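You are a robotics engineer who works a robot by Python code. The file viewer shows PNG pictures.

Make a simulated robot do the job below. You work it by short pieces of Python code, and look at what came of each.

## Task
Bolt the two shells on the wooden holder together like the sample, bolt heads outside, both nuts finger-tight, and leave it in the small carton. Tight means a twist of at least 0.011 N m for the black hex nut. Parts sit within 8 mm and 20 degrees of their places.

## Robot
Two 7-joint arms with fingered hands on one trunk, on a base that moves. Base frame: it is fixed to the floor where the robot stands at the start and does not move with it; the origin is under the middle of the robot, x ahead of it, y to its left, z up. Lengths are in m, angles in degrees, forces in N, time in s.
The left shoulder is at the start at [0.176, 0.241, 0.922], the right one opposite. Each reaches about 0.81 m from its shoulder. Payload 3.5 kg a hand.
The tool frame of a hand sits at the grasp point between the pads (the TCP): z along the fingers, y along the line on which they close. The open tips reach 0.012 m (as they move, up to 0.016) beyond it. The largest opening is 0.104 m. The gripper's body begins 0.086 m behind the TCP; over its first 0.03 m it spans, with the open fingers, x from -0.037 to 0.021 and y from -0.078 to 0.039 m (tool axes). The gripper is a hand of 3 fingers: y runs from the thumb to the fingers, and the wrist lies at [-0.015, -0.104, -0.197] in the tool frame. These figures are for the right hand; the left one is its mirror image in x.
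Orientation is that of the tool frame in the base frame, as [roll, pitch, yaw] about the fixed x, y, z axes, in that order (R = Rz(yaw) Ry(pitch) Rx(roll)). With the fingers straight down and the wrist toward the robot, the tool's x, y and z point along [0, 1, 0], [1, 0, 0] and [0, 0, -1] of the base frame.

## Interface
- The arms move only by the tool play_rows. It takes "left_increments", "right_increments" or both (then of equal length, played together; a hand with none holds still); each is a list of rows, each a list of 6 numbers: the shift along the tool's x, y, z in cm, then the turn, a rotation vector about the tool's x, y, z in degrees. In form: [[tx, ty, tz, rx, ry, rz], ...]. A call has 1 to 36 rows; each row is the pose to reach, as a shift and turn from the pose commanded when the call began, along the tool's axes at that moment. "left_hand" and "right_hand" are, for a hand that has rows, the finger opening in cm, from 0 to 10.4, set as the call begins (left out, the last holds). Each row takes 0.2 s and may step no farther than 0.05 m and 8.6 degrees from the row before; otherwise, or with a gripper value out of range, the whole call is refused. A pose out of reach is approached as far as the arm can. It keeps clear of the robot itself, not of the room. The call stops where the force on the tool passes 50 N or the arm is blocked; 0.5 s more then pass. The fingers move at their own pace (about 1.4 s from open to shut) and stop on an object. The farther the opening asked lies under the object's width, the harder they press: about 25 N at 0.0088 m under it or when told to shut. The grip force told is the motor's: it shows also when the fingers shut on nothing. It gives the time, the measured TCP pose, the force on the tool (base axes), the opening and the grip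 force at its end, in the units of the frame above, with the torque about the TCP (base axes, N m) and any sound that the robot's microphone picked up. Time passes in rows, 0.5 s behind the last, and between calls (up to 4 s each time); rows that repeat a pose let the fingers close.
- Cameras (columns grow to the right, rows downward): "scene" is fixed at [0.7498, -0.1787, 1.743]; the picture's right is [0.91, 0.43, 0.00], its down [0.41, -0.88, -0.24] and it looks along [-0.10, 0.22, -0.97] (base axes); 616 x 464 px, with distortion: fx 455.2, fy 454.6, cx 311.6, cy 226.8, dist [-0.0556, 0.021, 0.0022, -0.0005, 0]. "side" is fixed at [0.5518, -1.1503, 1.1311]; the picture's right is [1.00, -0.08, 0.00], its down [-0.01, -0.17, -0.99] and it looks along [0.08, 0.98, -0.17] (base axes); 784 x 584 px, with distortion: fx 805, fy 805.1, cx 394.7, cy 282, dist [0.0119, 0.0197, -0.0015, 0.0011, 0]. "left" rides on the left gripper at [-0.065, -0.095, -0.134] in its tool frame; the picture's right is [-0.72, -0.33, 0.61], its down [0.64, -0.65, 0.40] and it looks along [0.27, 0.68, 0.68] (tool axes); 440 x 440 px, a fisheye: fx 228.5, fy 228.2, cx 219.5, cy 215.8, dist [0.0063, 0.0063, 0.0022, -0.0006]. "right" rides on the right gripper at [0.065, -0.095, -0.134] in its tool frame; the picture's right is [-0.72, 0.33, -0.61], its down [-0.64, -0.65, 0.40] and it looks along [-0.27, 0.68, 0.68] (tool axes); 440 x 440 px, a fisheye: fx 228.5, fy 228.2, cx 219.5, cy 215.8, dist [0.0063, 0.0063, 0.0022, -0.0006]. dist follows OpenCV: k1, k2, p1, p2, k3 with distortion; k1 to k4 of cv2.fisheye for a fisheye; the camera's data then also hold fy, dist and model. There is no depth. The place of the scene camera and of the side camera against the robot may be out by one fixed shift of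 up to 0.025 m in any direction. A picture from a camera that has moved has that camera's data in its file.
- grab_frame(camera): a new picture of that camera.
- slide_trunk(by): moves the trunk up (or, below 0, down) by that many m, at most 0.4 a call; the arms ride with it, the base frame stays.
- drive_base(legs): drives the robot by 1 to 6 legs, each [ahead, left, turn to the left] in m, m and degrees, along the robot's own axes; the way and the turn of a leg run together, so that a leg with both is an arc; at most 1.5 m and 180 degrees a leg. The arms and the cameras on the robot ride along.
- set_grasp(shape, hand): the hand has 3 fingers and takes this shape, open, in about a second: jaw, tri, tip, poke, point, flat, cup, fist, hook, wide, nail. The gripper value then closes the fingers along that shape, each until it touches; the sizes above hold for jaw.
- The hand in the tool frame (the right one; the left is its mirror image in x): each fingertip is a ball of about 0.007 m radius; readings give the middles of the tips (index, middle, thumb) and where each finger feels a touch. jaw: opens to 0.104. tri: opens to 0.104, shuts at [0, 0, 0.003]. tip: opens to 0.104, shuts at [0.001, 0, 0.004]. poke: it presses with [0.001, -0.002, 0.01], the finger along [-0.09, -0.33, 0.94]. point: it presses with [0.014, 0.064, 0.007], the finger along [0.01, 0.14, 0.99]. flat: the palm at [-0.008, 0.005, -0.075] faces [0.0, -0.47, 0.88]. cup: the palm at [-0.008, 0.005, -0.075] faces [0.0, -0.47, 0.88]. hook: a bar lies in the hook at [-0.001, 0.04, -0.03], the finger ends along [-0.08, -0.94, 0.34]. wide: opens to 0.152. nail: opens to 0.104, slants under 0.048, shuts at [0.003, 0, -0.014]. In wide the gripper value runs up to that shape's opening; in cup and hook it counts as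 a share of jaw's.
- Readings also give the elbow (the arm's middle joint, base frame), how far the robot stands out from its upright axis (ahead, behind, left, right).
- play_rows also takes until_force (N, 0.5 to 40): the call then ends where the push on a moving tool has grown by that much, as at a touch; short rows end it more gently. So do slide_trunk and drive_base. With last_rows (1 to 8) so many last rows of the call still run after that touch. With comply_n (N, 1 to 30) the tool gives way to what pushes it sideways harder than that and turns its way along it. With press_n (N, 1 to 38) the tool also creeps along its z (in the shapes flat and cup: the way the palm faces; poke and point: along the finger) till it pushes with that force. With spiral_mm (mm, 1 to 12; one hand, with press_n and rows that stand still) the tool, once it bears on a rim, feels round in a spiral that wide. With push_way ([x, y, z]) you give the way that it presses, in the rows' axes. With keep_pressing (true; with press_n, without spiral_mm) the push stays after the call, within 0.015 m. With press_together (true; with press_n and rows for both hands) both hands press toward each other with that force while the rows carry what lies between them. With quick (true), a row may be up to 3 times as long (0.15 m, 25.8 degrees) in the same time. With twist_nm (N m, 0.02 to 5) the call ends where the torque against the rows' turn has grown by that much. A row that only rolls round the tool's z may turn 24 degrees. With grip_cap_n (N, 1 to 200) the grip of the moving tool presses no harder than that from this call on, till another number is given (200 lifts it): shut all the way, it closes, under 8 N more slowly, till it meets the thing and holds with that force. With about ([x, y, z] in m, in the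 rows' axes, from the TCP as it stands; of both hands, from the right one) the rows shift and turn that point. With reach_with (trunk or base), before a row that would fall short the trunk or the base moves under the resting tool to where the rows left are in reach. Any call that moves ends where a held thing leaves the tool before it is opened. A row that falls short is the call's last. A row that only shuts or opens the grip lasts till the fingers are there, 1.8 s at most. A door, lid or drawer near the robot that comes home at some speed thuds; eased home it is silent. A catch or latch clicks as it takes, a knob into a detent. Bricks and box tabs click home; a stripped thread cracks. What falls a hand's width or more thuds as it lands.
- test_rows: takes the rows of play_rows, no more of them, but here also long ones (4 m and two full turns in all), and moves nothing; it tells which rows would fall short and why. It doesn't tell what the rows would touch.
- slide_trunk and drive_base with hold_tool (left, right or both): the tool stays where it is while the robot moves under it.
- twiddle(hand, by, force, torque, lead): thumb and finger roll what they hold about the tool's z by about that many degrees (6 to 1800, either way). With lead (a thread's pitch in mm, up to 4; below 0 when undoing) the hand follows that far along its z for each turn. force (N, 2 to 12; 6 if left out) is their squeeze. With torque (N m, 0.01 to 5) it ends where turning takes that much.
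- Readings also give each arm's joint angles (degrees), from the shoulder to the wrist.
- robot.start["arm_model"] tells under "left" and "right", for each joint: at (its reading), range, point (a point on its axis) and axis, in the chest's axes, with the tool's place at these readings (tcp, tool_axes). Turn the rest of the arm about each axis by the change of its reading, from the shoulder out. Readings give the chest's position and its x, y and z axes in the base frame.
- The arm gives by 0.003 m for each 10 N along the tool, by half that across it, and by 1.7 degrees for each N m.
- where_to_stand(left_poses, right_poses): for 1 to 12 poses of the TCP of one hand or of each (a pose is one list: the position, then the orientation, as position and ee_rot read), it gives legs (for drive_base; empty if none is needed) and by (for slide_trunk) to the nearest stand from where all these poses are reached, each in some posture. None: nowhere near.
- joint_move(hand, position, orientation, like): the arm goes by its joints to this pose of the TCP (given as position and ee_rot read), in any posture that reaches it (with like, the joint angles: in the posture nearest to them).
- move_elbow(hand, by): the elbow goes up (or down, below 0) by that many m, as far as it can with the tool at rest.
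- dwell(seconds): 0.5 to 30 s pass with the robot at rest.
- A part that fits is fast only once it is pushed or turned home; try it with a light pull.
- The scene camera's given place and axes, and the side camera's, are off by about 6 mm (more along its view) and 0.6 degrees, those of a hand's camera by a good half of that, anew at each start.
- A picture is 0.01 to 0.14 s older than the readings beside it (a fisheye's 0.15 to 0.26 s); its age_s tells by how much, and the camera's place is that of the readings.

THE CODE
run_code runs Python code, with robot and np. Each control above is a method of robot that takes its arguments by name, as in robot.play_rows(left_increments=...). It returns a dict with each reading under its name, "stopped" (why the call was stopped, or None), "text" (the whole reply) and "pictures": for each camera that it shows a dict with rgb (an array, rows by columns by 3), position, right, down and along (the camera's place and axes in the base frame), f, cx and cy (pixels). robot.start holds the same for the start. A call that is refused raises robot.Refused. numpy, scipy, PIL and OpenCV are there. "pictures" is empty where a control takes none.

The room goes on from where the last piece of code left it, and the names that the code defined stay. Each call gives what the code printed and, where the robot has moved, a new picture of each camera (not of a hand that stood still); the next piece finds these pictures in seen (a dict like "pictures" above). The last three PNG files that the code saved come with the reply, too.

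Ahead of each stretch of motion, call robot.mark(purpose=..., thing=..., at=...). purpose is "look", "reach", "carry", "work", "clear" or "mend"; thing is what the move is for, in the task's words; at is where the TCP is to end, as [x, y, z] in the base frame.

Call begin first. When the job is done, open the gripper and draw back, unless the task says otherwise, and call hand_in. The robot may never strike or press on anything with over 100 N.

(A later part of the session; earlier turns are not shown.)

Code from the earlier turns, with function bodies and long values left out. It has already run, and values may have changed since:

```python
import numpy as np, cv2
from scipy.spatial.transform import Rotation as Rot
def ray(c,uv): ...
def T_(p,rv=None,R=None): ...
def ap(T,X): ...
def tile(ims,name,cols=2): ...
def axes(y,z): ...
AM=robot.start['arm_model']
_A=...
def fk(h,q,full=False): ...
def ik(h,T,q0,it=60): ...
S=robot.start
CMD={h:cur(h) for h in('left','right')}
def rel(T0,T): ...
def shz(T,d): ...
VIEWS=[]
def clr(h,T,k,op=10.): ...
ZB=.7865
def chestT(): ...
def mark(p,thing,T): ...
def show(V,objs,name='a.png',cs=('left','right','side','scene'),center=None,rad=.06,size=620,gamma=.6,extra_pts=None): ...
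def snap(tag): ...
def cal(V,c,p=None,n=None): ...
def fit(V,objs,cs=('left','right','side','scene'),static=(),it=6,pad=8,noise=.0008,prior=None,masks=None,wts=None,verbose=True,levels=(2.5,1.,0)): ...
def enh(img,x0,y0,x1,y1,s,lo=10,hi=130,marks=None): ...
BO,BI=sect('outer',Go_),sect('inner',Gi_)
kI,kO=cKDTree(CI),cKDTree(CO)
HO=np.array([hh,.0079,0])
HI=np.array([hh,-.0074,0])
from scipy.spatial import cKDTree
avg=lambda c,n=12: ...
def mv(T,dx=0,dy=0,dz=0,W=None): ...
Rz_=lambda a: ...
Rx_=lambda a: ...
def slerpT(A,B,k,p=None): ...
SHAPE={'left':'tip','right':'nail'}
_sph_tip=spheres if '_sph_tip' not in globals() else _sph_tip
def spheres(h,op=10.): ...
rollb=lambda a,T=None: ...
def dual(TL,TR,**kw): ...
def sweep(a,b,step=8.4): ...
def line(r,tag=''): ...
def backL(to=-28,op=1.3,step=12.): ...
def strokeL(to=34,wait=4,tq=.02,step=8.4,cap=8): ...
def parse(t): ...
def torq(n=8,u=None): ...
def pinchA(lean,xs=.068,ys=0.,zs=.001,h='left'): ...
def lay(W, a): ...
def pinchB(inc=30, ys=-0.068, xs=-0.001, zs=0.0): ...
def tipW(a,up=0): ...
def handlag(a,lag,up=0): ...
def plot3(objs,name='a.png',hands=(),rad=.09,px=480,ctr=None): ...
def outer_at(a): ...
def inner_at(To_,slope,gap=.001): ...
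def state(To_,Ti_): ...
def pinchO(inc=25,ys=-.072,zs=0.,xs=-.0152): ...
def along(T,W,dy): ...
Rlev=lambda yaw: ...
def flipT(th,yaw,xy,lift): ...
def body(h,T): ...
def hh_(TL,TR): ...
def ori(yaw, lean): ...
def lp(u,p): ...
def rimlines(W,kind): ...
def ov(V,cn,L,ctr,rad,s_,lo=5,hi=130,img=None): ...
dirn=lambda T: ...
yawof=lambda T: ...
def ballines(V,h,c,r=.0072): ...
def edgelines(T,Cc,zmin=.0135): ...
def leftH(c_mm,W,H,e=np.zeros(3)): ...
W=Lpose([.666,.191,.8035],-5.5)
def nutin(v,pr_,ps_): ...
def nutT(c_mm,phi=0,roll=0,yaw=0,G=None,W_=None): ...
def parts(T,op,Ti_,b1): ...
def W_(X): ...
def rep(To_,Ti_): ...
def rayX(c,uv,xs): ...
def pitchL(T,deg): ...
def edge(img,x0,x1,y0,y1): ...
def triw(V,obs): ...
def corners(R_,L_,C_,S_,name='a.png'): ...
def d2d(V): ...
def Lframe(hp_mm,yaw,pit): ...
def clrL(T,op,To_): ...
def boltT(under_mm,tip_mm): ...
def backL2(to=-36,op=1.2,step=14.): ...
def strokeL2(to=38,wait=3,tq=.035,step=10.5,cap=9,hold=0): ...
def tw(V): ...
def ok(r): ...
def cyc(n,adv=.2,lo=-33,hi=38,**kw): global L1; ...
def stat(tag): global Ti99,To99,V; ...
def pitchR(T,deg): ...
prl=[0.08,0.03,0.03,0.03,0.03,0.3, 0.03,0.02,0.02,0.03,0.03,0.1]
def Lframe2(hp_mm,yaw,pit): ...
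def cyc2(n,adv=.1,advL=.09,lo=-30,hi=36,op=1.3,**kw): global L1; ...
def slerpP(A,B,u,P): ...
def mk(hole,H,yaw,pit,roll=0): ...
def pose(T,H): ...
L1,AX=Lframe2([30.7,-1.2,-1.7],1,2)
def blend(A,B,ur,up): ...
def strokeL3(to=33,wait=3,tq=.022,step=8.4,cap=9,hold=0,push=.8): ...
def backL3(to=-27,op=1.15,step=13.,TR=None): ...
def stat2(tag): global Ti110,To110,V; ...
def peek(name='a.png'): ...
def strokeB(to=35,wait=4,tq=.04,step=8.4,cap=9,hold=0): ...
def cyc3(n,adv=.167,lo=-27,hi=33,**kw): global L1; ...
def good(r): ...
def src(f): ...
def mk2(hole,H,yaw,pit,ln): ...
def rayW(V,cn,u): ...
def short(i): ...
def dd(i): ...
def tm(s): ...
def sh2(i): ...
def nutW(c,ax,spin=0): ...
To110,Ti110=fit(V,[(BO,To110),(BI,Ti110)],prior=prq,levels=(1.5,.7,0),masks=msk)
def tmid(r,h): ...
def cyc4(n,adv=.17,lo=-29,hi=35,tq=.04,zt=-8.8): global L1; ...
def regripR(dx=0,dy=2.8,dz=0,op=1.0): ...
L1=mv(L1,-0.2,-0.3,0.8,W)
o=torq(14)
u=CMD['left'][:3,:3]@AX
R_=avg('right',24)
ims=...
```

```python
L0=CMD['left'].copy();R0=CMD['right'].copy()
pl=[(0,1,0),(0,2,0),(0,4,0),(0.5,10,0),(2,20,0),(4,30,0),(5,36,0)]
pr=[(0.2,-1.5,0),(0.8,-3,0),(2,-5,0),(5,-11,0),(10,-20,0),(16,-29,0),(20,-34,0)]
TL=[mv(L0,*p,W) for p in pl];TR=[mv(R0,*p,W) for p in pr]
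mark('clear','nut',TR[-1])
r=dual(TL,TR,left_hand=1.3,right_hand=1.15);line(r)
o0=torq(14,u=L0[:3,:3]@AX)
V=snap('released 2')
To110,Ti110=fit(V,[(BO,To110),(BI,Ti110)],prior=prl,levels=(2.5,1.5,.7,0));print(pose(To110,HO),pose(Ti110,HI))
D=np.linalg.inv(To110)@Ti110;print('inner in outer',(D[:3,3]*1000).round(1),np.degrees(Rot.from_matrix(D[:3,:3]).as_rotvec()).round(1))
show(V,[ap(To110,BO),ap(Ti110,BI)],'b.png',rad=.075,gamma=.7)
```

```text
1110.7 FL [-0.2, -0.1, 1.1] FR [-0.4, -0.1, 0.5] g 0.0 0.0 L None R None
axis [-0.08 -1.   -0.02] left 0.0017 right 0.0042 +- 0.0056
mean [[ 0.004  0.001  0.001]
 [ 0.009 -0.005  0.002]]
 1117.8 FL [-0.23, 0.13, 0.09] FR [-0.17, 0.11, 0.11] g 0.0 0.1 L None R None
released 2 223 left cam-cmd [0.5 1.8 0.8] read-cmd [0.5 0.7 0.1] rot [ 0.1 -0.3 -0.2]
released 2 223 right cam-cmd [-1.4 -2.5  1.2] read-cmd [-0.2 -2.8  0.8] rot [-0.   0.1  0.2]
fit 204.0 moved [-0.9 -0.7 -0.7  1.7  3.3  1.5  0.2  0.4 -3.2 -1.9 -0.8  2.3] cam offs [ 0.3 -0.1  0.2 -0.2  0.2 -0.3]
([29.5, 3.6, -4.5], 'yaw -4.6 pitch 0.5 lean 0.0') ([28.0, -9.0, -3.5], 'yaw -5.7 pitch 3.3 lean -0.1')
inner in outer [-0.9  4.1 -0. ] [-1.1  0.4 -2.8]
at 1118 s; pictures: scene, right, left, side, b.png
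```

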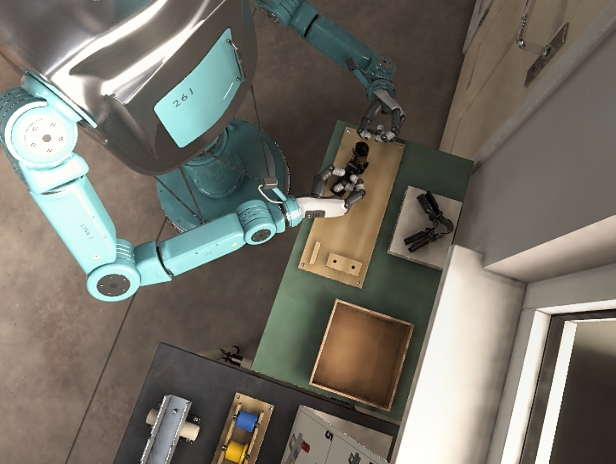

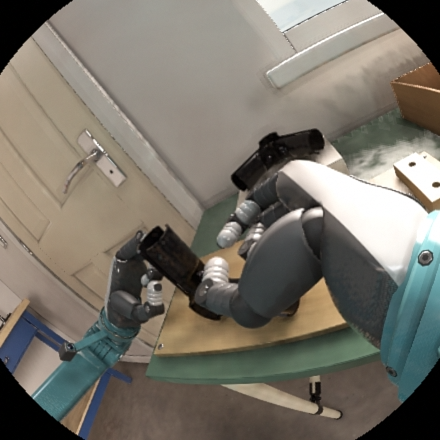

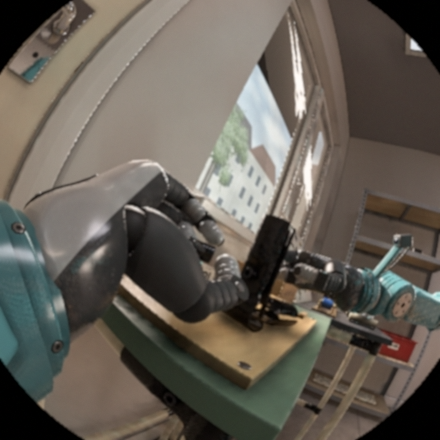

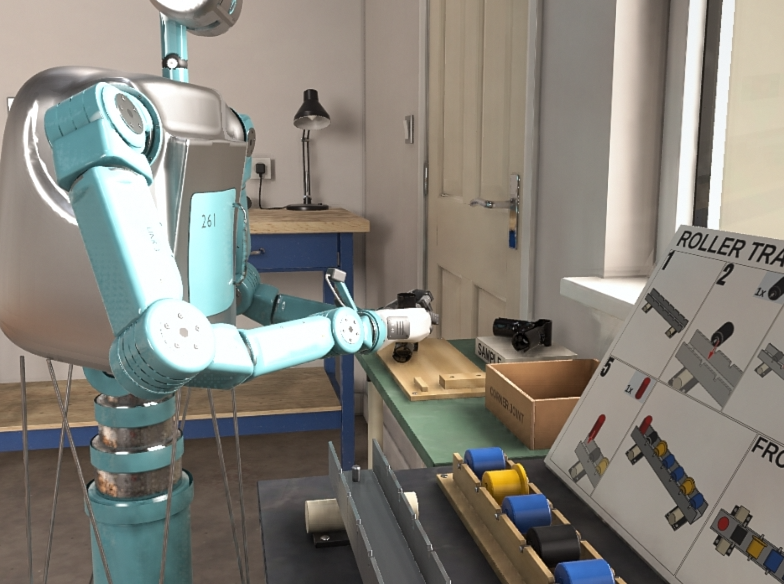

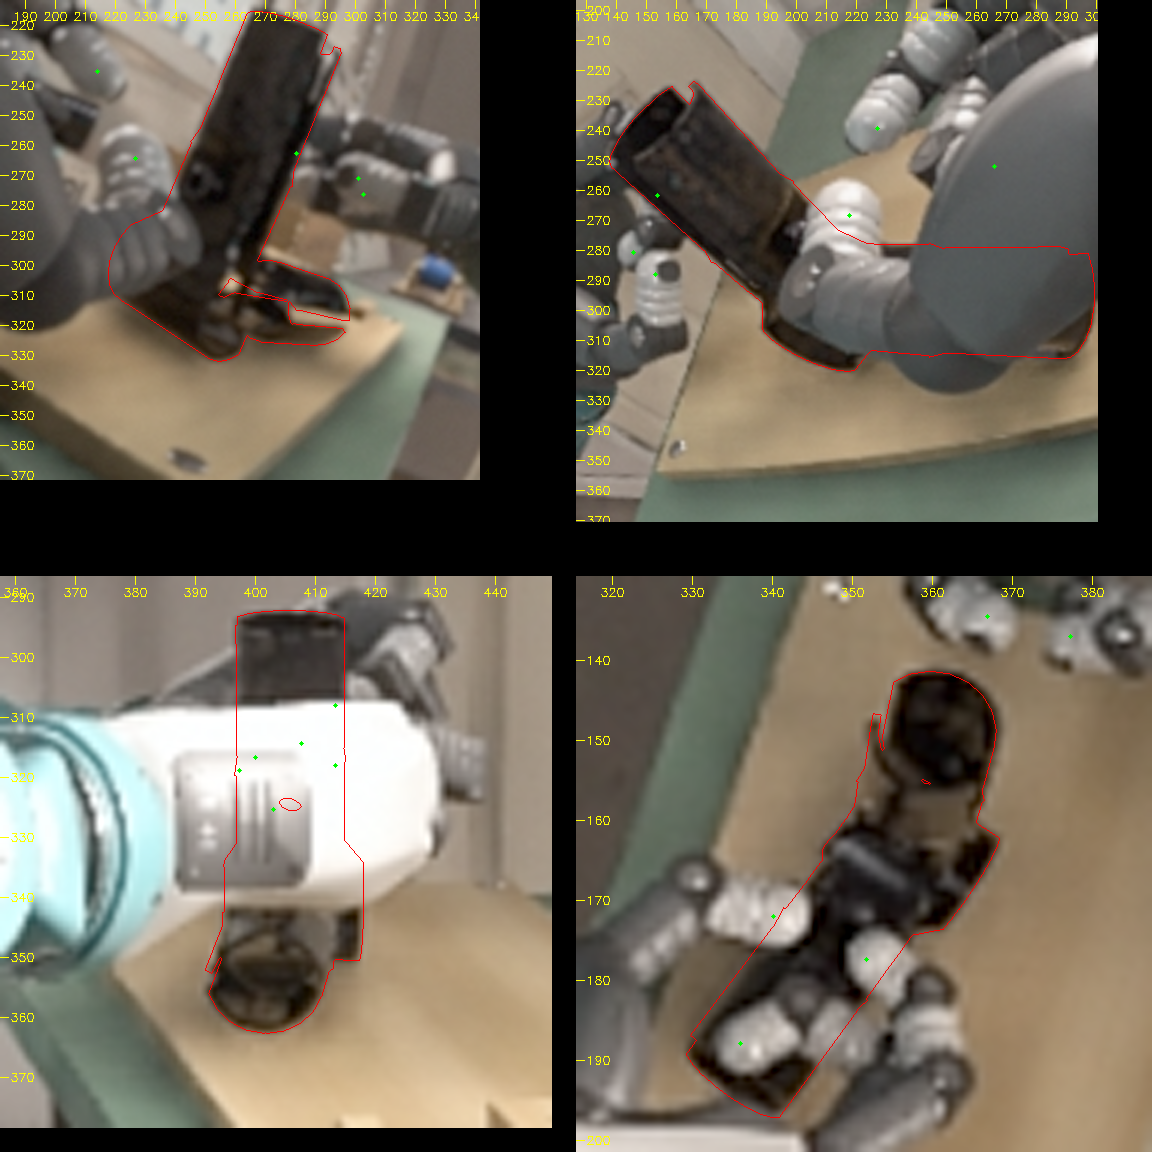

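```python
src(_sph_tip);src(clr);print(SHAPE)
sc=avg('scene',12);sd=avg('side',12)
tile([enh(sc,285,235,485,464,4,0,255),enh(sd,470,220,700,470,4,0,255)],'a.png',2)
print(AM['right']['range'],AM['right']['slides'])
```

```text
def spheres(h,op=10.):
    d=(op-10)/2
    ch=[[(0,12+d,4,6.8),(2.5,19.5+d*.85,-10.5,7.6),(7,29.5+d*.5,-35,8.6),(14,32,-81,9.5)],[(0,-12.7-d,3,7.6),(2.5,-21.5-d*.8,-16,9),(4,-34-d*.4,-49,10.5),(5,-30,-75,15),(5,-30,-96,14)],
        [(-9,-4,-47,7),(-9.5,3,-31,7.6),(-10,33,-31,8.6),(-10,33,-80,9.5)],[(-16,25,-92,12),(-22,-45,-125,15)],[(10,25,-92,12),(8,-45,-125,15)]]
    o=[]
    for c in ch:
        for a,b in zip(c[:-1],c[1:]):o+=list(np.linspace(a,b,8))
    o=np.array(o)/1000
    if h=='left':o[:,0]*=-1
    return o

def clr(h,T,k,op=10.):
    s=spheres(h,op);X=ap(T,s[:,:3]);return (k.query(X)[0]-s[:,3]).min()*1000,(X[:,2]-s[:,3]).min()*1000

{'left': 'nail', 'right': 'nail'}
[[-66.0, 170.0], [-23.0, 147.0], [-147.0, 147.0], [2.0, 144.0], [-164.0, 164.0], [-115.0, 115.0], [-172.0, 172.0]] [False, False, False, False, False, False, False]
at 1118 s; pictures: a.png
```

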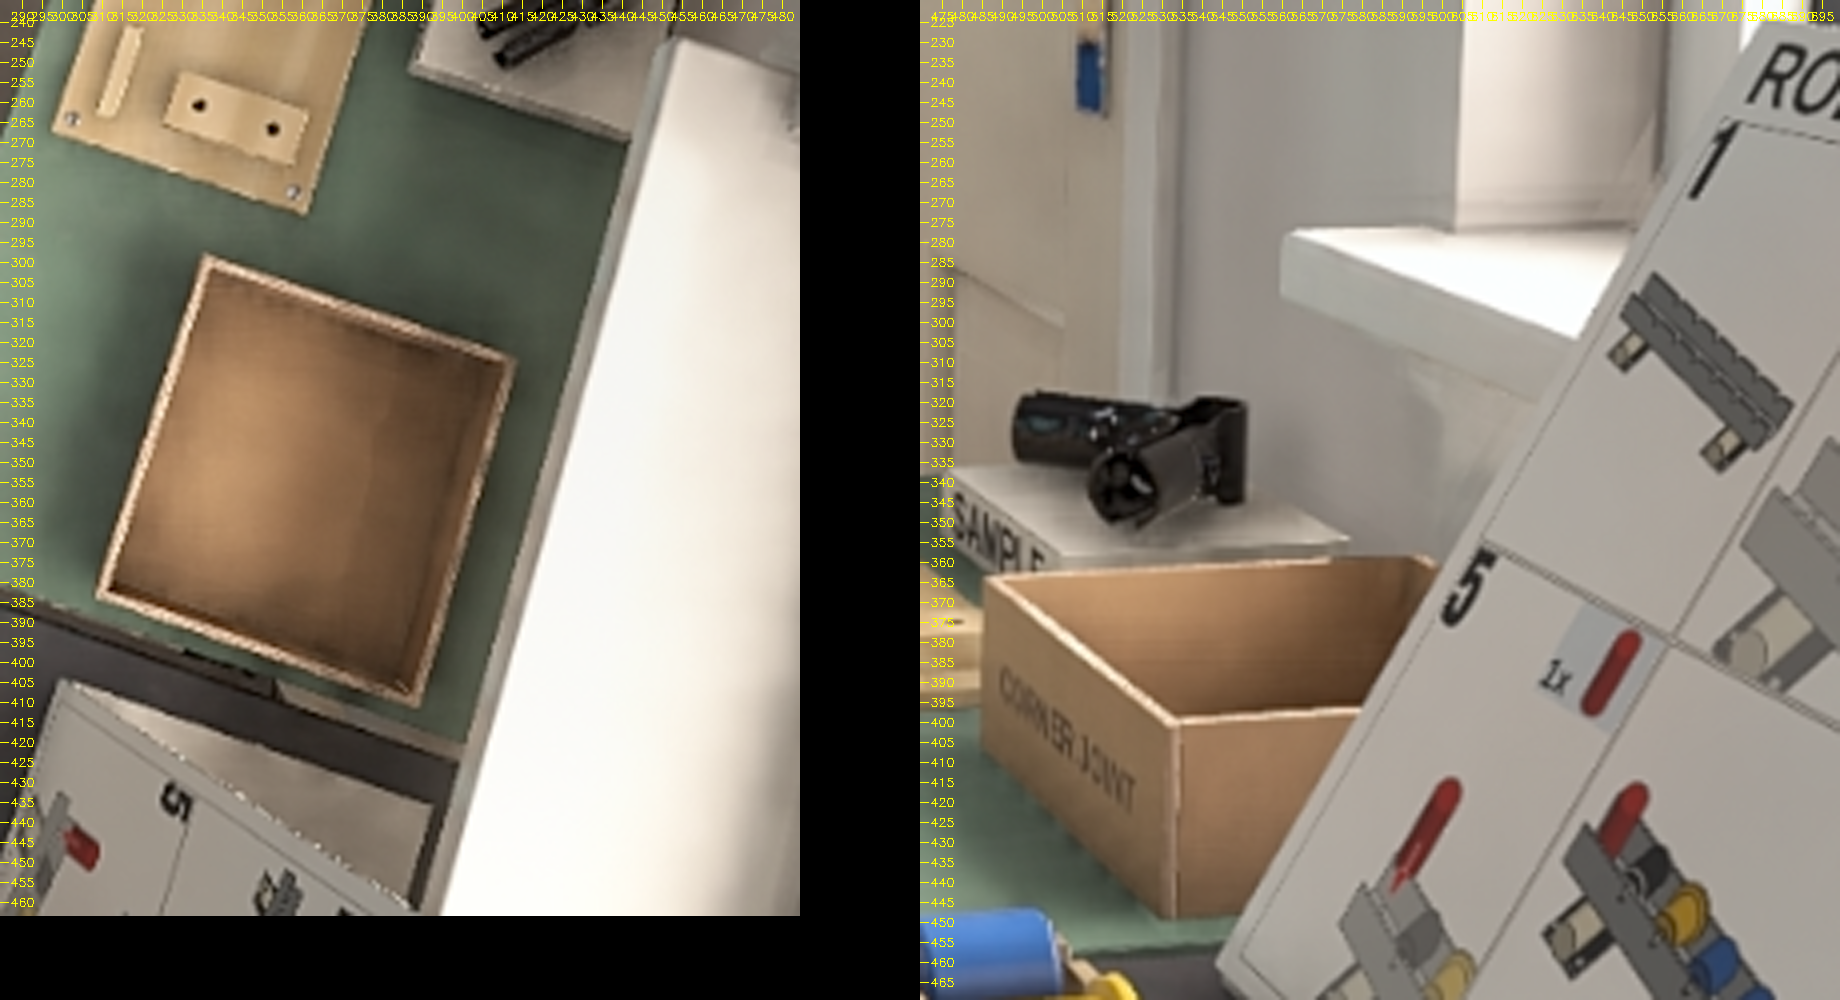

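```python
def tb(obs):
    x,e=triw(V,obs);return ap(W,x/1000).round(4),e
def onz(cn,u,z):
    o,d=ray(cal(V,cn),np.array(u,float));return (o+d*(z-o[2])/d[2]).round(4)
print('NL',tb([('scene',(335.7,297.8)),('side',(485.3,363.5))]))
print('NR',tb([('scene',(308.3,383.5)),('side',(532.5,400.5))]))
print('FL',tb([('scene',(414,324.3)),('side',(595.5,358.5))]))
zr=tb([('scene',(335.7,297.8)),('side',(485.3,363.5))])[0][2]
print('outer',[onz('scene',u,zr) for u in((335.7,297.8),(414,324.3),(390,411.5),(308.3,383.5))])
print('inner',[onz('scene',u,zr) for u in((338,301.5),(410.5,326.3),(387.5,407.5),(312,381.7))])
o,d=ray(cal(V,'side'),np.array((532.5,449.)));print('NR foot',o+d*(-.265-o[1])/d[1])
print('sill',tb([('scene',(448,245)),('side',(560,279))]),onz('scene',(394.5,463),.93))
print('sign foot',tb([('scene',(300,404)),('side',(544,461))]))
o,d=ray(cal(V,'scene'),np.array((388,461.)));o2,d2=ray(cal(V,'side'),np.array((680,224.)))
for u in((608,353),(650,279),(680,224)):print('sign edge',u,tb([('scene',(388,461.)),('side',u)]))
print(S['chest position'],S['chest axes']);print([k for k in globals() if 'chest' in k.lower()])
```

```text
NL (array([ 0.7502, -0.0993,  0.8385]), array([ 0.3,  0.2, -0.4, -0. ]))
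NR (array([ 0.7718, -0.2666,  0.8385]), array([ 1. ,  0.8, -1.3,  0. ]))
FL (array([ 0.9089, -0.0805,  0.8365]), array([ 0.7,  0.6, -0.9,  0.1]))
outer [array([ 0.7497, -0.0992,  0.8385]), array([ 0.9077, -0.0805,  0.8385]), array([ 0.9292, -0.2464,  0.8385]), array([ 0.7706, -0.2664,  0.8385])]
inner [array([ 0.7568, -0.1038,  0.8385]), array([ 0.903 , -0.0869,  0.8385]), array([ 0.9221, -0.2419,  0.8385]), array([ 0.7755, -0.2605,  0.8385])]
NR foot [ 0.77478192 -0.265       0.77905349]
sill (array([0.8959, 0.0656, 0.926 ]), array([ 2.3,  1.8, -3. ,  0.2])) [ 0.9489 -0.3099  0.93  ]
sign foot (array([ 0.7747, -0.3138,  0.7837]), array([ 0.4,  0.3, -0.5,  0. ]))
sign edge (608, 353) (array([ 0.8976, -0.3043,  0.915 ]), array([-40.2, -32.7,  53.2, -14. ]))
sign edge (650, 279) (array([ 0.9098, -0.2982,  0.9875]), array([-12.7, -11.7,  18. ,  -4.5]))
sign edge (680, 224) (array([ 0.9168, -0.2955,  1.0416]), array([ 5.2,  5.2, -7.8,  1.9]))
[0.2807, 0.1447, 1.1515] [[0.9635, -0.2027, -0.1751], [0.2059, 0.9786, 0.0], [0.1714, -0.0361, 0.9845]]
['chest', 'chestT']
at 1118 s; pictures: none, as the robot has not moved
```

```python
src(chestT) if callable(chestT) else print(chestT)
def graspO(s,al,psi,xg=.051,y0=.0027,dz=.002):
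    a=np.radians(al);z=Rx_(psi)@np.array([-np.sin(a),0,-np.cos(a)]);y=Rx_(psi)@np.array([0,s,0.])
    R=axes(y,z);return T_(np.array([xg,y0,0])-dz*z+.001*R[:,0],R=R)
C=chestT() if callable(chestT) else chestT;Ci=np.linalg.inv(C)
rng=np.random.default_rng(0)
def ikall(h,T,n=14,Ci=Ci):
    lo,hi=_A[h][3].T;out=[]
    for k in range(n):
        q0=np.array(S[h+'_joint angles']) if k==0 else lo+(hi-lo)*(.15+.7*rng.random(7))
        q,e,m=ik(h,Ci@T,q0)
        if e<.001 and not any(abs(q-o[0]).max()<25 for o in out):out.append((q,m))
    return out
for s in(1,-1):
  for al in(0,20):
    for psi in(-20,0,20):
        T=To110@graspO(s,al,psi);res=ikall('right',T)
        print('s',s,'al',al,'psi',psi,'wrist',ap(T,np.array([-.015,-.104,-.197])).round(3))
        for q,m in sorted(res,key=lambda o:-o[1])[:3]:
            _,ps,_=fk('right',q,True);print('     ',q.round(),'margin',round(m),'elbow',ap(C,ps[3]).round(2))
```

```text
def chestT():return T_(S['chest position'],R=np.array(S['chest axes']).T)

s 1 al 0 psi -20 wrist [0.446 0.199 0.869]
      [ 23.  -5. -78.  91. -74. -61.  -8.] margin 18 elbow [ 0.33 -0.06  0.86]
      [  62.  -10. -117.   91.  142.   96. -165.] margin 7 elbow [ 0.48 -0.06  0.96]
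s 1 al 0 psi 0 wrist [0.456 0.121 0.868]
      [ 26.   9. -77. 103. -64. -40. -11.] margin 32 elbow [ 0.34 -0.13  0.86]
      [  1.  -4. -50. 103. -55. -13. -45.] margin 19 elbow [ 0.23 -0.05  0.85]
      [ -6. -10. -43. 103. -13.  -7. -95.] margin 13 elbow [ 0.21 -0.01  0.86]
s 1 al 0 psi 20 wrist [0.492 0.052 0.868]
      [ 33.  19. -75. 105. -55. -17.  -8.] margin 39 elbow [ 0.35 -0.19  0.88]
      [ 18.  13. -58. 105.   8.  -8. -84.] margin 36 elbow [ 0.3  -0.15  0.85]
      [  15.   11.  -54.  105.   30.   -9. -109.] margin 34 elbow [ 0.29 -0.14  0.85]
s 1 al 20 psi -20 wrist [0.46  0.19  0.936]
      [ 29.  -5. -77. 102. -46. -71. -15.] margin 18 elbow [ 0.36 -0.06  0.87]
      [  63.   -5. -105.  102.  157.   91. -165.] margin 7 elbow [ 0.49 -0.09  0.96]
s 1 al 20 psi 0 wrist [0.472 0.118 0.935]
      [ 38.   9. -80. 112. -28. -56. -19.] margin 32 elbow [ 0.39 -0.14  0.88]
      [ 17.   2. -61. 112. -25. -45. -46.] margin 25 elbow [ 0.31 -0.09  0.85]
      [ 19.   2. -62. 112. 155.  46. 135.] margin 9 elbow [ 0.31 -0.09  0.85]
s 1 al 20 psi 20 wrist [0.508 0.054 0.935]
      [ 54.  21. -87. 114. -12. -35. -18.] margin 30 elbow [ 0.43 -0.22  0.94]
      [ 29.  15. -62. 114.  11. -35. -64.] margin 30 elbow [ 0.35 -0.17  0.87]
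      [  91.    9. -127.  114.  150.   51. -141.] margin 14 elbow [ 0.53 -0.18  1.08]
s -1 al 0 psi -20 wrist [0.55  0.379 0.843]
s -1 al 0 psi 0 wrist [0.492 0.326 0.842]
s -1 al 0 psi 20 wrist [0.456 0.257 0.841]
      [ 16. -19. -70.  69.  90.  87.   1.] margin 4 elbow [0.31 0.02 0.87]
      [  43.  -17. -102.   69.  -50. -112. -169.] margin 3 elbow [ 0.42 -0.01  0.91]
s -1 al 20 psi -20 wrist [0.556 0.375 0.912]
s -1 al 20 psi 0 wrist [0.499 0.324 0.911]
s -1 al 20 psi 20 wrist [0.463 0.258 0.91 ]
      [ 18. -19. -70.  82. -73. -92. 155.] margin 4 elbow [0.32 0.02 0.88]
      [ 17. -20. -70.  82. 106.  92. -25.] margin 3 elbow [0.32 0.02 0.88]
at 1118 s; pictures: none, as the robot has not moved
```

```python
def sph_jaw(op):
    d=(op-10)/2
    ch=[[(6,12+d,4,7),(7,19.5+d*.88,-10.5,7.8),(10,29.5+d*.62,-35,8.8),(14,32,-81,9.5)],[(-11,12+d,4,7),(-10.5,19.5+d*.88,-10.5,7.8),(-10,29.5+d*.62,-35,8.8),(-10,33,-80,9.5)],
        [(0,-12.7-d,3,7.6),(2.5,-21.5-d*.8,-16,9),(4,-34-d*.45,-49,10.5),(5,-30,-75,15),(5,-30,-96,14)],[(-16,25,-92,14),(-22,-55,-125,20)],[(10,25,-92,12),(6,-55,-125,18)],
        [(-10,-70,-140,35),(-15,-104,-197,48)],[(30,-95,-150,12),(65,-95,-134,22)]]
    o=[]
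    for c in ch:
        for a,b in zip(c[:-1],c[1:]):o+=list(np.linspace(a,b,7))
    return np.array(o)/1000
CI=np.array([(0.7568,-0.1038),(0.903,-0.0869),(0.9221,-0.2419),(0.7755,-0.2605)]);ZR=.8385;ZF=.783
ce=CI.mean(0);ex=(CI[1]+CI[2]-CI[0]-CI[3]);ex/=np.linalg.norm(ex);ey=np.array([-ex[1],ex[0]]);hx=((CI-ce)@ex).__abs__().mean();hy=((CI-ce)@ey).__abs__().mean();print(ce,hx,hy,np.degrees(np.arctan2(ex[1],ex[0])))
def cartonclr(X,r):
    u=abs((X[:,:2]-ce)@ex);v=abs((X[:,:2]-ce)@ey)
    ins=np.minimum(hx-u,hy-v)           # >0 inside
    out=np.hypot(np.maximum(u-hx-.006,0),np.maximum(v-hy-.006,0))
    dh=np.where(ins>0,ins,out);return (np.hypot(dh,np.maximum(X[:,2]-ZR,0))-r)
def sillclr(X,r):
    e=np.array([.9489-.8959,-.3099-.0656]);e/=np.linalg.norm(e);n=np.array([e[1],-e[0]]);n*=-np.sign(n[0])
    dh=np.maximum((X[:,:2]-[.8959,.0656])@n,0);return np.hypot(dh,np.maximum(np.maximum(X[:,2]-.93,.895-X[:,2]),0))-r
def signclr(X,r):
    a=np.array([.7747,-.3138,.7837]);b=np.array([.916,-.296,1.035]);t=np.clip((X-a)@(b-a)/((b-a)@(b-a)),0,1);P=a+t[:,None]*(b-a)
    d=X-P;d[:,1]=np.maximum(d[:,1],0);return np.linalg.norm(d,axis=1)-r
Dio=np.linalg.inv(To110)@Ti110
PA=np.unique(np.r_[BO.reshape(-1,3),ap(Dio,BI.reshape(-1,3))].round(4),axis=0)
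def flatT(x,y,phi,h=.0195):
    return T_([x,y,ZF+h],R=Rz_(phi))
GR=graspO(1,12,0);SJ=sph_jaw(42);SJO=ap(GR,SJ[:,:3])
def score(x,y,phi):
    T=flatT(x,y,phi);X=ap(T,SJO);A=ap(T,PA)
    u=abs((A[:,:2]-ce)@ex);v=abs((A[:,:2]-ce)@ey)
    return np.array([np.minimum(hx-u,hy-v).min(),cartonclr(X,SJ[:,3]).min(),sillclr(X,SJ[:,3]).min(),signclr(X,SJ[:,3]).min()])*1000
from scipy.optimize import minimize
for phi in range(-165,15,15):
    f=lambda p:-(score(p[0],p[1],phi)*[1,1,.6,.6]).min()
    c0=ce-(Rz_(phi)@np.array([.033,-.015,0]))[:2]
    s=minimize(f,c0,method='Nelder-Mead',options=dict(xatol=1e-4,fatol=.05,initial_simplex=[c0,c0+[.01,0],c0+[0,.01]]))
    T=flatT(*s.x,phi)@GR;res=ikall('right',T,6);b=max(res,key=lambda o:o[1]) if res else None
    print(phi,s.x.round(4),score(*s.x,phi).round(1),'tcp',T[:3,3].round(3),'wrist',ap(T,np.array([-.015,-.104,-.197])).round(3),None if b is None else (b[0].round(),round(b[1])))
```

```text
[ 0.83935  -0.173275] 0.07373605376611908 0.07849591148936039 6.912980284322777
-165 [ 0.8832 -0.1794] [ 7.1  7.1 53.1 63.5] tcp [ 0.835 -0.195  0.805] wrist [ 0.755 -0.109  0.994] (array([  92.,   18., -109.,   62., -127.,   74.,  -55.]), 37)
-150 [ 0.8813 -0.1718] [ 0.9  0.9 75.1 55.2] tcp [ 0.839 -0.199  0.805] wrist [ 0.739 -0.137  0.994] (array([ 64.,  20., -53.,  68.,  14., -80.,  89.]), 35)
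-135 [ 0.8842 -0.163 ] [-0.3 -0.3 56.5 49.4] tcp [ 0.85  -0.201  0.805] wrist [ 0.738 -0.166  0.994] (array([ 67.,  25., -58.,  67.,  25., -68.,  76.]), 47)
-120 [ 0.8775 -0.1554] [ 3.6  3.6 45.9 51.6] tcp [ 0.855 -0.2    0.805] wrist [ 0.737 -0.197  0.994] (array([ 69.,  28., -63.,  65.,  37., -57.,  61.]), 51)
-105 [ 0.8638 -0.1491] [12.  12.  42.  53.5] tcp [ 0.853 -0.198  0.805] wrist [ 0.738 -0.225  0.994] (array([ 72.,  31., -67.,  62.,  53., -48.,  40.]), 54)
-90 [ 0.853  -0.1384] [11.3 11.3 35.4 57. ] tcp [ 0.856 -0.189  0.805] wrist [ 0.752 -0.244  0.994] (array([ 72.,  27., -61.,  53.,  67., -48.,  10.]), 50)
-75 [ 0.8456 -0.1303] [ 2.4  2.4 25.5 51.8] tcp [ 0.861 -0.178  0.805] wrist [ 0.775 -0.259  0.994] (array([ 72.,  17., -42.,  35.,  69., -57., -24.]), 33)
-60 [ 0.8383 -0.1349] [-3.8 -3.8 13.7 27.5] tcp [ 0.866 -0.177  0.805] wrist [ 0.804 -0.277  0.994] None
-45 [ 0.8293 -0.1301] [-5.  -5.   6.3  9.6] tcp [ 0.867 -0.164  0.805] wrist [ 0.833 -0.277  0.994] None
-30 [ 0.8191 -0.1152] [-1.2 -1.2  3.5  4.4] tcp [ 0.864 -0.138  0.805] wrist [ 0.86  -0.256  0.994] None
-15 [ 0.8049 -0.1278] [-0.3 -0.4 14.1 -0.7] tcp [ 0.854 -0.138  0.805] wrist [ 0.881 -0.253  0.994] None
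0 [ 0.8056 -0.1463] [17.6  3.1  5.2  5.2] tcp [ 0.856 -0.144  0.805] wrist [ 0.912 -0.248  0.994] None
at 1118 s; pictures: none, as the robot has not moved
```

```python
_sph_old=spheres
def spheres(h,op=10.):
    if SHAPE[h]=='jaw':
        o=sph_jaw(op)
        if h=='left':o[:,0]*=-1
        return o
    return _sph_old(h,op)
TG=To110@GR
TPre=shz(TG,[0,0,-.045])
WR=np.array([-.015,-.104,-.197])
R0=CMD['right'].copy()
def rollpath(Ta,Tb,sign,N,arch):
    fa=-Ta[:3,:3]@WR;fb=-Tb[:3,:3]@WR;fa/=np.linalg.norm(fa);fb/=np.linalg.norm(fb)
    sw=np.cross(fa,fb);sw=sw/np.linalg.norm(sw)*np.arccos(fa@fb)
    Rr=Ta[:3,:3].T@Rot.from_rotvec(-sw).as_matrix()@Tb[:3,:3];rv=Rot.from_matrix(Rr).as_rotvec();ax=-WR/np.linalg.norm(WR);th=rv@ax
    if th*sign<0:th+=sign*2*np.pi
    sp=np.minimum(1,np.minimum(np.arange(N)+1,N-np.arange(N))/3.);U=np.cumsum(sp)/sp.sum();Ts=[]
    for u in U:
        R=Rot.from_rotvec(sw*u).as_matrix()@Ta[:3,:3]@Rot.from_rotvec(ax*th*u).as_matrix()
        Ts.append(T_(Ta[:3,3]*(1-u)+Tb[:3,3]*u+np.array(arch)*np.sin(np.pi*u**.8),R=R))
    print('roll',np.degrees(th).round(1),'swing',np.degrees(np.linalg.norm(sw)).round(1));return Ts
TsR=rollpath(R0,TPre,1,28,(-.045,-.045,.045))
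kA=cKDTree(np.r_[kO.data,ap(Dio,kI.data)])
def chk(Ts,op):
    s=sph_jaw(op);o=[]
    for T in Ts:
        X=ap(T,s[:,:3]);d=(kA.query(ap(np.linalg.inv(To110),X))[0]-s[:,3]).min()
        ont=X[:,0]+s[:,3]>.585+(.27-X[:,1])*.124
        o.append((round(d*1000),round(((X[:,2]-s[:,3]-ZB)[ont]).min(initial=1)*1000)))
    return o
print(chk([R0]+TsR,104)[:6]);print(chk(TsR+[TG],62))
print([ap(T,WR).round(2).tolist() for T in TsR[::3]])
o=robot.test_rows(right_increments=[rel(R0,T) for T in TsR+[TG]]);print(o['text'])
TLr=rollb(0).copy();TLr=T_([.56,.37,.90],R=Rz_(25)@TLr[:3,:3])
o=robot.test_rows(left_increments=[rel(CMD['left'],slerpT(CMD['left'],TLr,u)) for u in(.25,.5,.75,1)]);print(o['text'],ap(TLr,WR*[-1,1,1]).round(2))
```

```text
roll 198.4 swing 38.2
[(44, 43), (43, 45), (41, 47), (36, 48), (30, 49), (25, 48)]
[(27, 46), (28, 49), (28, 52), (28, 52), (28, 51), (29, 50), (31, 49), (34, 51), (38, 50), (42, 50), (45, 50), (46, 53), (49, 52), (51, 54), (49, 55), (47, 56), (44, 57), (42, 57), (39, 56), (37, 55), (35, 56), (33, 56), (32, 56), (32, 57), (33, 60), (34, 63), (34, 64), (34, 64), (14, 55)]
[[0.54, -0.04, 0.88], [0.5, -0.04, 0.9], [0.47, -0.04, 0.92], [0.45, -0.03, 0.93], [0.43, -0.01, 0.94], [0.42, 0.01, 0.94], [0.42, 0.04, 0.94], [0.42, 0.07, 0.93], [0.42, 0.1, 0.92], [0.42, 0.13, 0.92]]
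right hand would fall short: row 17, 18, 19, 20, 21, 22, 23, 24, 25, 26, 27, 28 (row 17: the arm would meet the robot's body; short by 0.005 m and 8.0 degrees; another posture of the arm reaches the last pose; with reach_with the robot looks for a place from which the rows are in reach)
right fingertips at the last pose, as now bent (base frame): [[0.656, 0.202, 0.855], [0.623, 0.19, 0.873], [0.65, 0.176, 0.856]]
every row is in reach
left fingertips at the last pose, as now bent (base frame): [[0.57, 0.389, 0.905], [0.541, 0.414, 0.895], [0.543, 0.38, 0.905]] [0.39 0.52 0.89]
at 1118 s; pictures: scene, side
```

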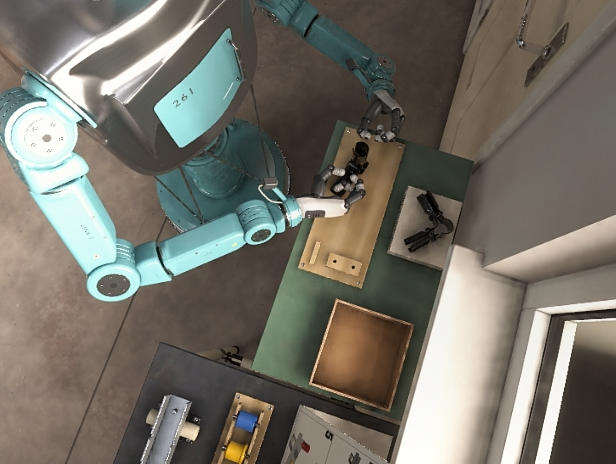

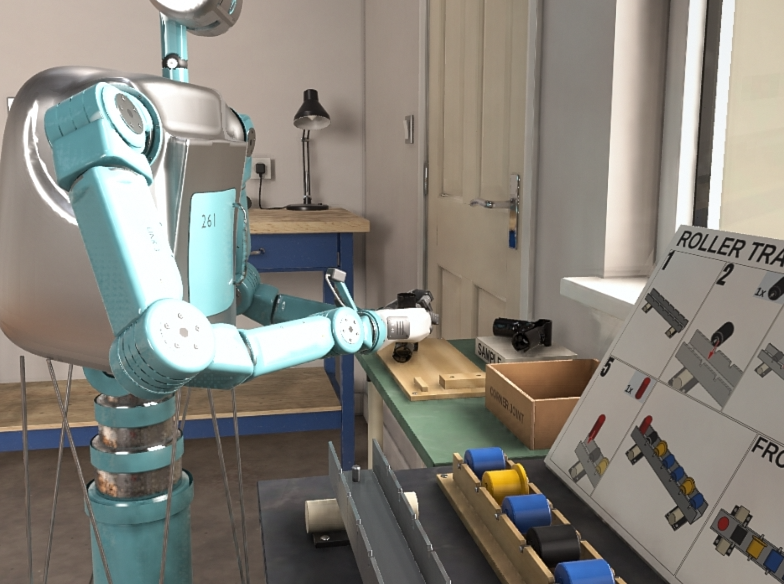

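```python
def up(T,dz,dx=0,dy=0):
    T=T.copy();T[:3,3]+=[dx,dy,dz];return T
for nm,TP,arch in(('above',up(TG,.062,-.004),(-.01,-.05,.02)),('slant',shz(To110@graspO(1,12,22),[0,0,-.04]),(-.005,-.05,.05)),('above-slant',up(To110@graspO(1,12,12),.06,-.008),(-.01,-.05,.02))):
    Ts=rollpath(R0,TP,1,28,arch);Tin=[slerpT(TP,TG,u) for u in(.25,.5,.75,1)]
    print(nm,chk(Ts+Tin,62));print([ap(T,WR).round(2).tolist() for T in Ts[::4]+[TP]])
    o=robot.test_rows(right_increments=[rel(R0,T) for T in Ts+Tin]);print(o['text'].split('\n')[0])
```

```text
roll 198.4 swing 38.2
above [(30, 44), (32, 46), (33, 47), (32, 45), (32, 43), (30, 41), (28, 40), (26, 40), (24, 39), (22, 40), (21, 42), (22, 44), (25, 48), (25, 51), (19, 51), (13, 53), (6, 56), (0, 60), (-3, 64), (-6, 70), (-7, 76), (-4, 82), (-2, 89), (5, 97), (12, 104), (20, 111), (25, 115), (28, 117), (19, 101), (13, 86), (13, 70), (14, 55)]
[[0.54, -0.04, 0.87], [0.52, -0.05, 0.9], [0.5, -0.04, 0.92], [0.49, -0.02, 0.94], [0.47, 0.01, 0.95], [0.47, 0.05, 0.96], [0.46, 0.1, 0.97], [0.46, 0.12, 0.97]]
right hand would fall short: row 18, 19, 20, 21, 22, 23, 24, 25 (row 18: the arm would meet the robot's body; short by 0.006 m and 10.0 degrees; another posture of the arm reaches the last pose; with reach_with the robot looks for a place from which the rows are in reach)
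roll 194.2 swing 17.7
slant [(29, 46), (34, 51), (38, 54), (40, 54), (41, 54), (40, 53), (38, 52), (36, 51), (34, 51), (33, 50), (32, 50), (32, 52), (33, 52), (31, 52), (31, 50), (29, 49), (27, 49), (25, 49), (22, 49), (20, 50), (19, 52), (19, 53), (20, 55), (23, 57), (25, 60), (28, 62), (29, 63), (30, 63), (22, 61), (17, 59), (15, 57), (14, 55)]
[[0.54, -0.04, 0.88], [0.53, -0.06, 0.91], [0.51, -0.06, 0.93], [0.5, -0.05, 0.94], [0.49, -0.03, 0.94], [0.48, -0.01, 0.93], [0.47, 0.02, 0.92], [0.47, 0.04, 0.92]]
right hand would fall short: row 20, 21, 22, 23, 24, 25, 26 (row 20: the arm would meet the robot's body; short by 0.004 m and 5.0 degrees; another posture of the arm reaches the last pose; with reach_with the robot looks for a place from which the rows are in reach)
roll 196.0 swing 26.8
above-slant [(29, 44), (32, 46), (32, 47), (32, 44), (31, 43), (30, 41), (27, 40), (25, 39), (23, 39), (22, 39), (21, 40), (21, 42), (24, 46), (25, 49), (21, 50), (15, 52), (10, 55), (5, 58), (1, 63), (-2, 68), (-7, 74), (-3, 80), (-1, 87), (5, 95), (12, 102), (20, 109), (25, 113), (27, 115), (18, 100), (13, 85), (14, 70), (14, 55)]
[[0.54, -0.04, 0.87], [0.52, -0.05, 0.9], [0.51, -0.05, 0.92], [0.5, -0.04, 0.94], [0.49, -0.01, 0.95], [0.48, 0.02, 0.96], [0.48, 0.06, 0.97], [0.47, 0.08, 0.97]]
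right hand would fall short: row 19, 20, 21, 22, 23, 24, 25 (row 19: the arm would meet the robot's body; short by 0.005 m and 8.0 degrees; another posture of the arm reaches the last pose; with reach_with the robot looks for a place from which the rows are in reach)
at 1118 s; pictures: scene, side
```

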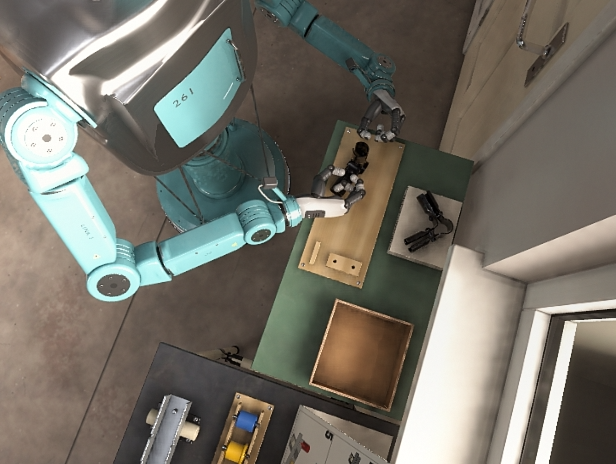

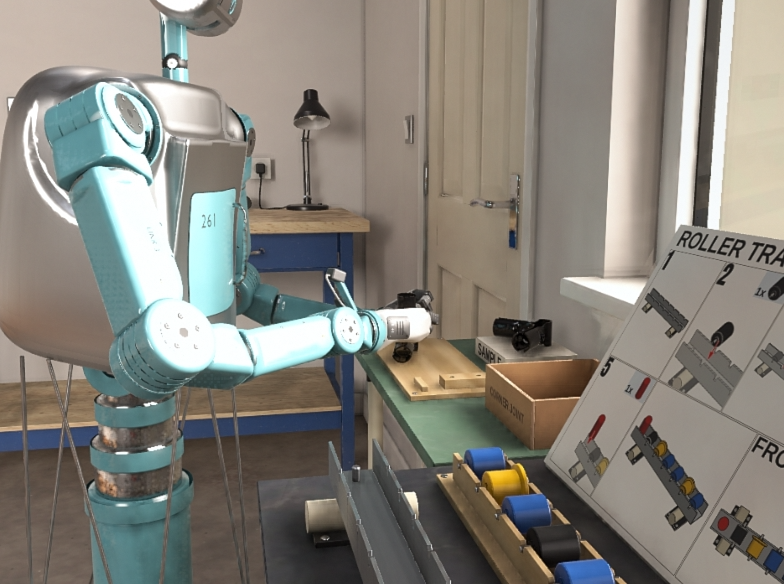

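```python
def rollpath2(Ta,Tb,sign,N,arch,pr=1.,ps=1.,pp=1.,pa=.8):
    fa=-Ta[:3,:3]@WR;fb=-Tb[:3,:3]@WR;fa/=np.linalg.norm(fa);fb/=np.linalg.norm(fb)
    sw=np.cross(fa,fb);sw=sw/np.linalg.norm(sw)*np.arccos(fa@fb)
    Rr=Ta[:3,:3].T@Rot.from_rotvec(-sw).as_matrix()@Tb[:3,:3];rv=Rot.from_matrix(Rr).as_rotvec();ax=-WR/np.linalg.norm(WR);th=rv@ax
    if th*sign<0:th+=sign*2*np.pi
    sp=np.minimum(1,np.minimum(np.arange(N)+1,N-np.arange(N))/2.5);U=np.cumsum(sp)/sp.sum();Ts=[]
    for u in U:
        R=Rot.from_rotvec(sw*u**ps).as_matrix()@Ta[:3,:3]@Rot.from_rotvec(ax*th*min(1,u*pr)).as_matrix();v=u**pp
        Ts.append(T_(Ta[:3,3]*(1-v)+Tb[:3,3]*v+np.array(arch)*np.sin(np.pi*u**pa),R=R))
    return Ts
def maxstep(T0,Ts):
    d=np.array([rel(a,b) for a,b in zip([T0]+Ts[:-1],Ts)]);return np.linalg.norm(d[:,:3],axis=1).max().round(1),np.linalg.norm(d[:,3:],axis=1).max().round(1)
TP=shz(To110@graspO(1,12,22),[0,0,-.04])
for arch,pr,pa in(((0,-.08,.05),1.1,1),((.01,-.10,.05),1.1,1),((.02,-.10,.03),1.1,1.1),((.02,-.11,.06),1.15,1.2)):
    Ts=rollpath2(R0,TP,1,30,arch,pr=pr,pp=1.5,pa=pa);Tin=[slerpT(TP,TG,u) for u in(.25,.5,.75,1)]
    c=np.array(chk(Ts+Tin,62));print(arch,c[:30].min(0),maxstep(R0,Ts+Tin),[ap(T,WR).round(2).tolist() for T in Ts[::6]])
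    o=robot.test_rows(right_increments=[rel(R0,T) for T in Ts+Tin]);print(o['text'].split('\n')[0][:170])
```

```text
(0, -0.08, 0.05) [16 39] (np.float64(1.1), np.float64(7.5)) [[0.54, -0.04, 0.87], [0.53, -0.07, 0.91], [0.51, -0.09, 0.94], [0.5, -0.07, 0.94], [0.48, -0.01, 0.93]]
right hand would fall short: row 20, 21, 22, 23, 24, 25 (row 20: the arm would meet the robot's body; short by 0.003 m and 4.0 degrees; another posture of the arm reaches
(0.01, -0.1, 0.05) [13 39] (np.float64(1.4), np.float64(7.5)) [[0.54, -0.04, 0.87], [0.54, -0.09, 0.91], [0.52, -0.11, 0.94], [0.51, -0.08, 0.94], [0.48, -0.02, 0.93]]
right hand would fall short: row 21, 22, 23, 24, 25 (row 21: the arm would meet the robot's body; short by 0.01 m and 10.0 degrees; another posture of the arm reaches the
(0.02, -0.1, 0.03) [10 22] (np.float64(1.4), np.float64(7.5)) [[0.54, -0.04, 0.87], [0.54, -0.08, 0.9], [0.53, -0.1, 0.92], [0.52, -0.09, 0.93], [0.49, -0.02, 0.92]]
right hand would fall short: row 21, 22, 23, 24, 25 (row 21: the arm would meet the robot's body; short by 0.007 m and 7.0 degrees; another posture of the arm reaches the
(0.02, -0.11, 0.06) [11 35] (np.float64(1.8), np.float64(7.9)) [[0.54, -0.04, 0.87], [0.54, -0.08, 0.91], [0.53, -0.11, 0.94], [0.52, -0.1, 0.96], [0.49, -0.03, 0.94]]
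right hand would fall short: row 20, 21, 22, 23, 24 (row 20: the arm would meet the robot's body; short by 0.007 m and 9.0 degrees; another posture of the arm reaches the
at 1118 s; pictures: scene, side
```

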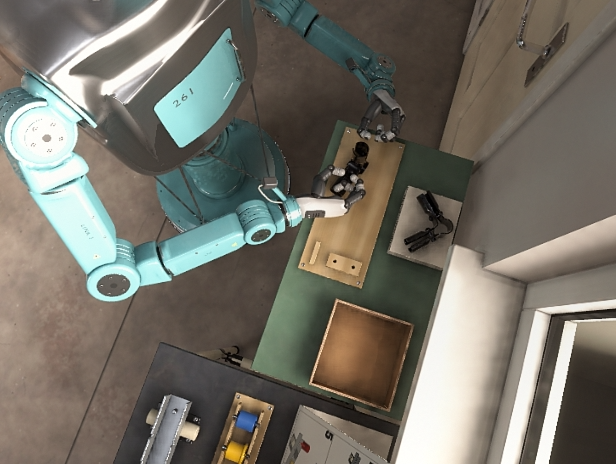

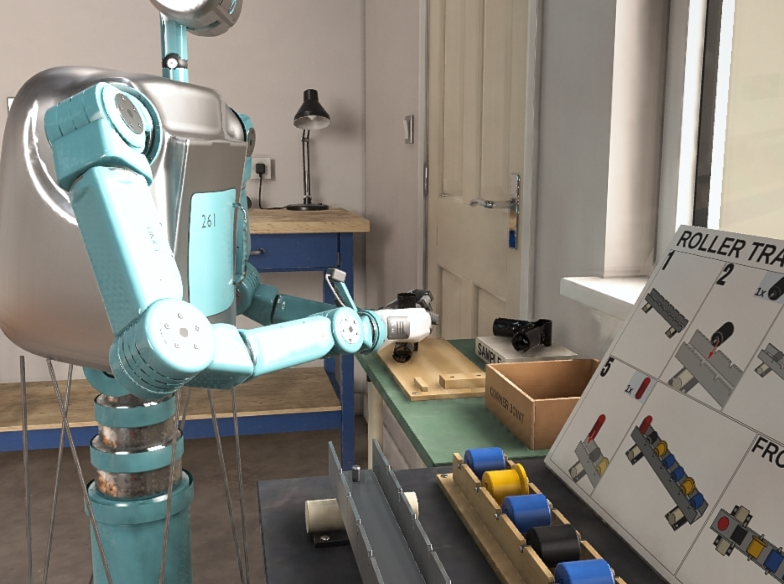

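```python
def addpitch(Ts,deg,yaw=0,p=1.):
    o=[]
    for k,T in enumerate(Ts):
        u=(k+1)/len(Ts);s=np.sin(np.pi*u**p);f=-T[:3,:3]@WR;ax=np.cross([0,0,1.],f);ax/=np.linalg.norm(ax)
        o.append(T_(T[:3,3],R=Rz_(yaw*s)@Rot.from_rotvec(ax*np.radians(deg*s)).as_matrix()@T[:3,:3]))
    return o
def trackik(Ts,q=None):
    q=np.array(S['right_joint angles']) if q is None else q;o=[]
    for T in Ts:q,e,m=ik('right',Ci@T,q,it=14);o.append(q)
    return np.array(o)
for al,psi in((12,22),(25,15)):
  TP=shz(To110@graspO(1,al,psi),[0,0,-.04])
  for pit,yaw in((18,0),(30,0),(15,-15),(0,-20)):
    Ts=addpitch(rollpath2(R0,TP,1,30,(-.012,-.05,.045),pp=1.2,pa=.9),pit,yaw,1.2);Tin=[slerpT(TP,TG,u) for u in(.25,.5,.75,1)]
    c=np.array(chk(Ts+Tin,62));print(al,psi,pit,yaw,c[:30].min(0),maxstep(R0,Ts+Tin),trackik(Ts)[::4,5].round())
    o=robot.test_rows(right_increments=[rel(R0,T) for T in Ts+Tin]);print('    ',o['text'].split('\n')[0][:170])
```

```text
12 22 18 0 [25 44] (np.float64(1.0), np.float64(7.2)) [-11. -30. -51. -68. -83. -90. -84. -76.]
     right hand would fall short: row 19, 20, 21, 22, 23, 24, 25, 26, 27, 28 (row 19: the arm would meet the robot's body; short by 0.003 m and 6.0 degrees; another posture of
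12 22 30 0 [26 44] (np.float64(1.0), np.float64(7.7)) [ -12.  -37.  -64.  -86. -103. -103.  -92.  -78.]
     right hand would fall short: row 18, 19, 20, 21, 22, 23, 24, 25, 26, 27 (row 18: the arm would meet the robot's body; short by 0.003 m and 7.0 degrees; another posture of
12 22 15 -15 [20 44] (np.float64(1.0), np.float64(7.6)) [-11. -34. -55. -71. -77. -74. -72. -73.]
     right hand would fall short: row 17, 18, 19, 20, 21, 22, 23, 24, 25, 26, 27 (row 17: the arm would meet the robot's body; short by 0.002 m and 5.0 degrees; another postur
12 22 0 -20 [15 43] (np.float64(1.0), np.float64(7.4)) [-10. -26. -39. -47. -50. -52. -57. -70.]
     right hand would fall short: row 18, 19, 20, 21, 22, 23, 24, 25, 26, 27 (row 18: the arm would meet the robot's body; short by 0.002 m and 4.0 degrees; another posture of
25 15 18 0 [22 44] (np.float64(1.0), np.float64(7.6)) [ -11.  -34.  -58.  -79.  -98. -100.  -95.  -88.]
     right hand would fall short: row 17, 18, 19, 20, 21, 22, 23, 24, 25, 26 (row 17: the arm would meet the robot's body; short by 0.002 m and 4.0 degrees; another posture of
25 15 30 0 [22 44] (np.float64(1.0), np.float64(8.0)) [ -12.  -41.  -71.  -96. -114. -112. -104.  -90.]
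     right hand would fall short: row 17, 18, 19, 20, 21, 22, 23, 24, 25, 26 (row 17: the arm would meet the robot's body; short by 0.004 m and 10.0 degrees; another posture o
25 15 15 -15 [17 44] (np.float64(1.0), np.float64(8.1)) [-12. -37. -63. -81. -87. -84. -81. -84.]
     right hand would fall short: row 16, 17, 18, 19, 20, 21, 22, 23, 24, 25, 26 (row 16: the arm would meet the robot's body; short by 0.003 m and 8.0 degrees; another postur
25 15 0 -20 [13 44] (np.float64(1.0), np.float64(7.8)) [-11. -30. -46. -56. -60. -60. -66. -80.]
     right hand would fall short: row 16, 17, 18, 19, 20, 21, 22, 23, 24, 25, 26 (row 16: the arm would meet the robot's body; short by 0.002 m and 7.0 degrees; another postur
at 1118 s; pictures: scene, side
```

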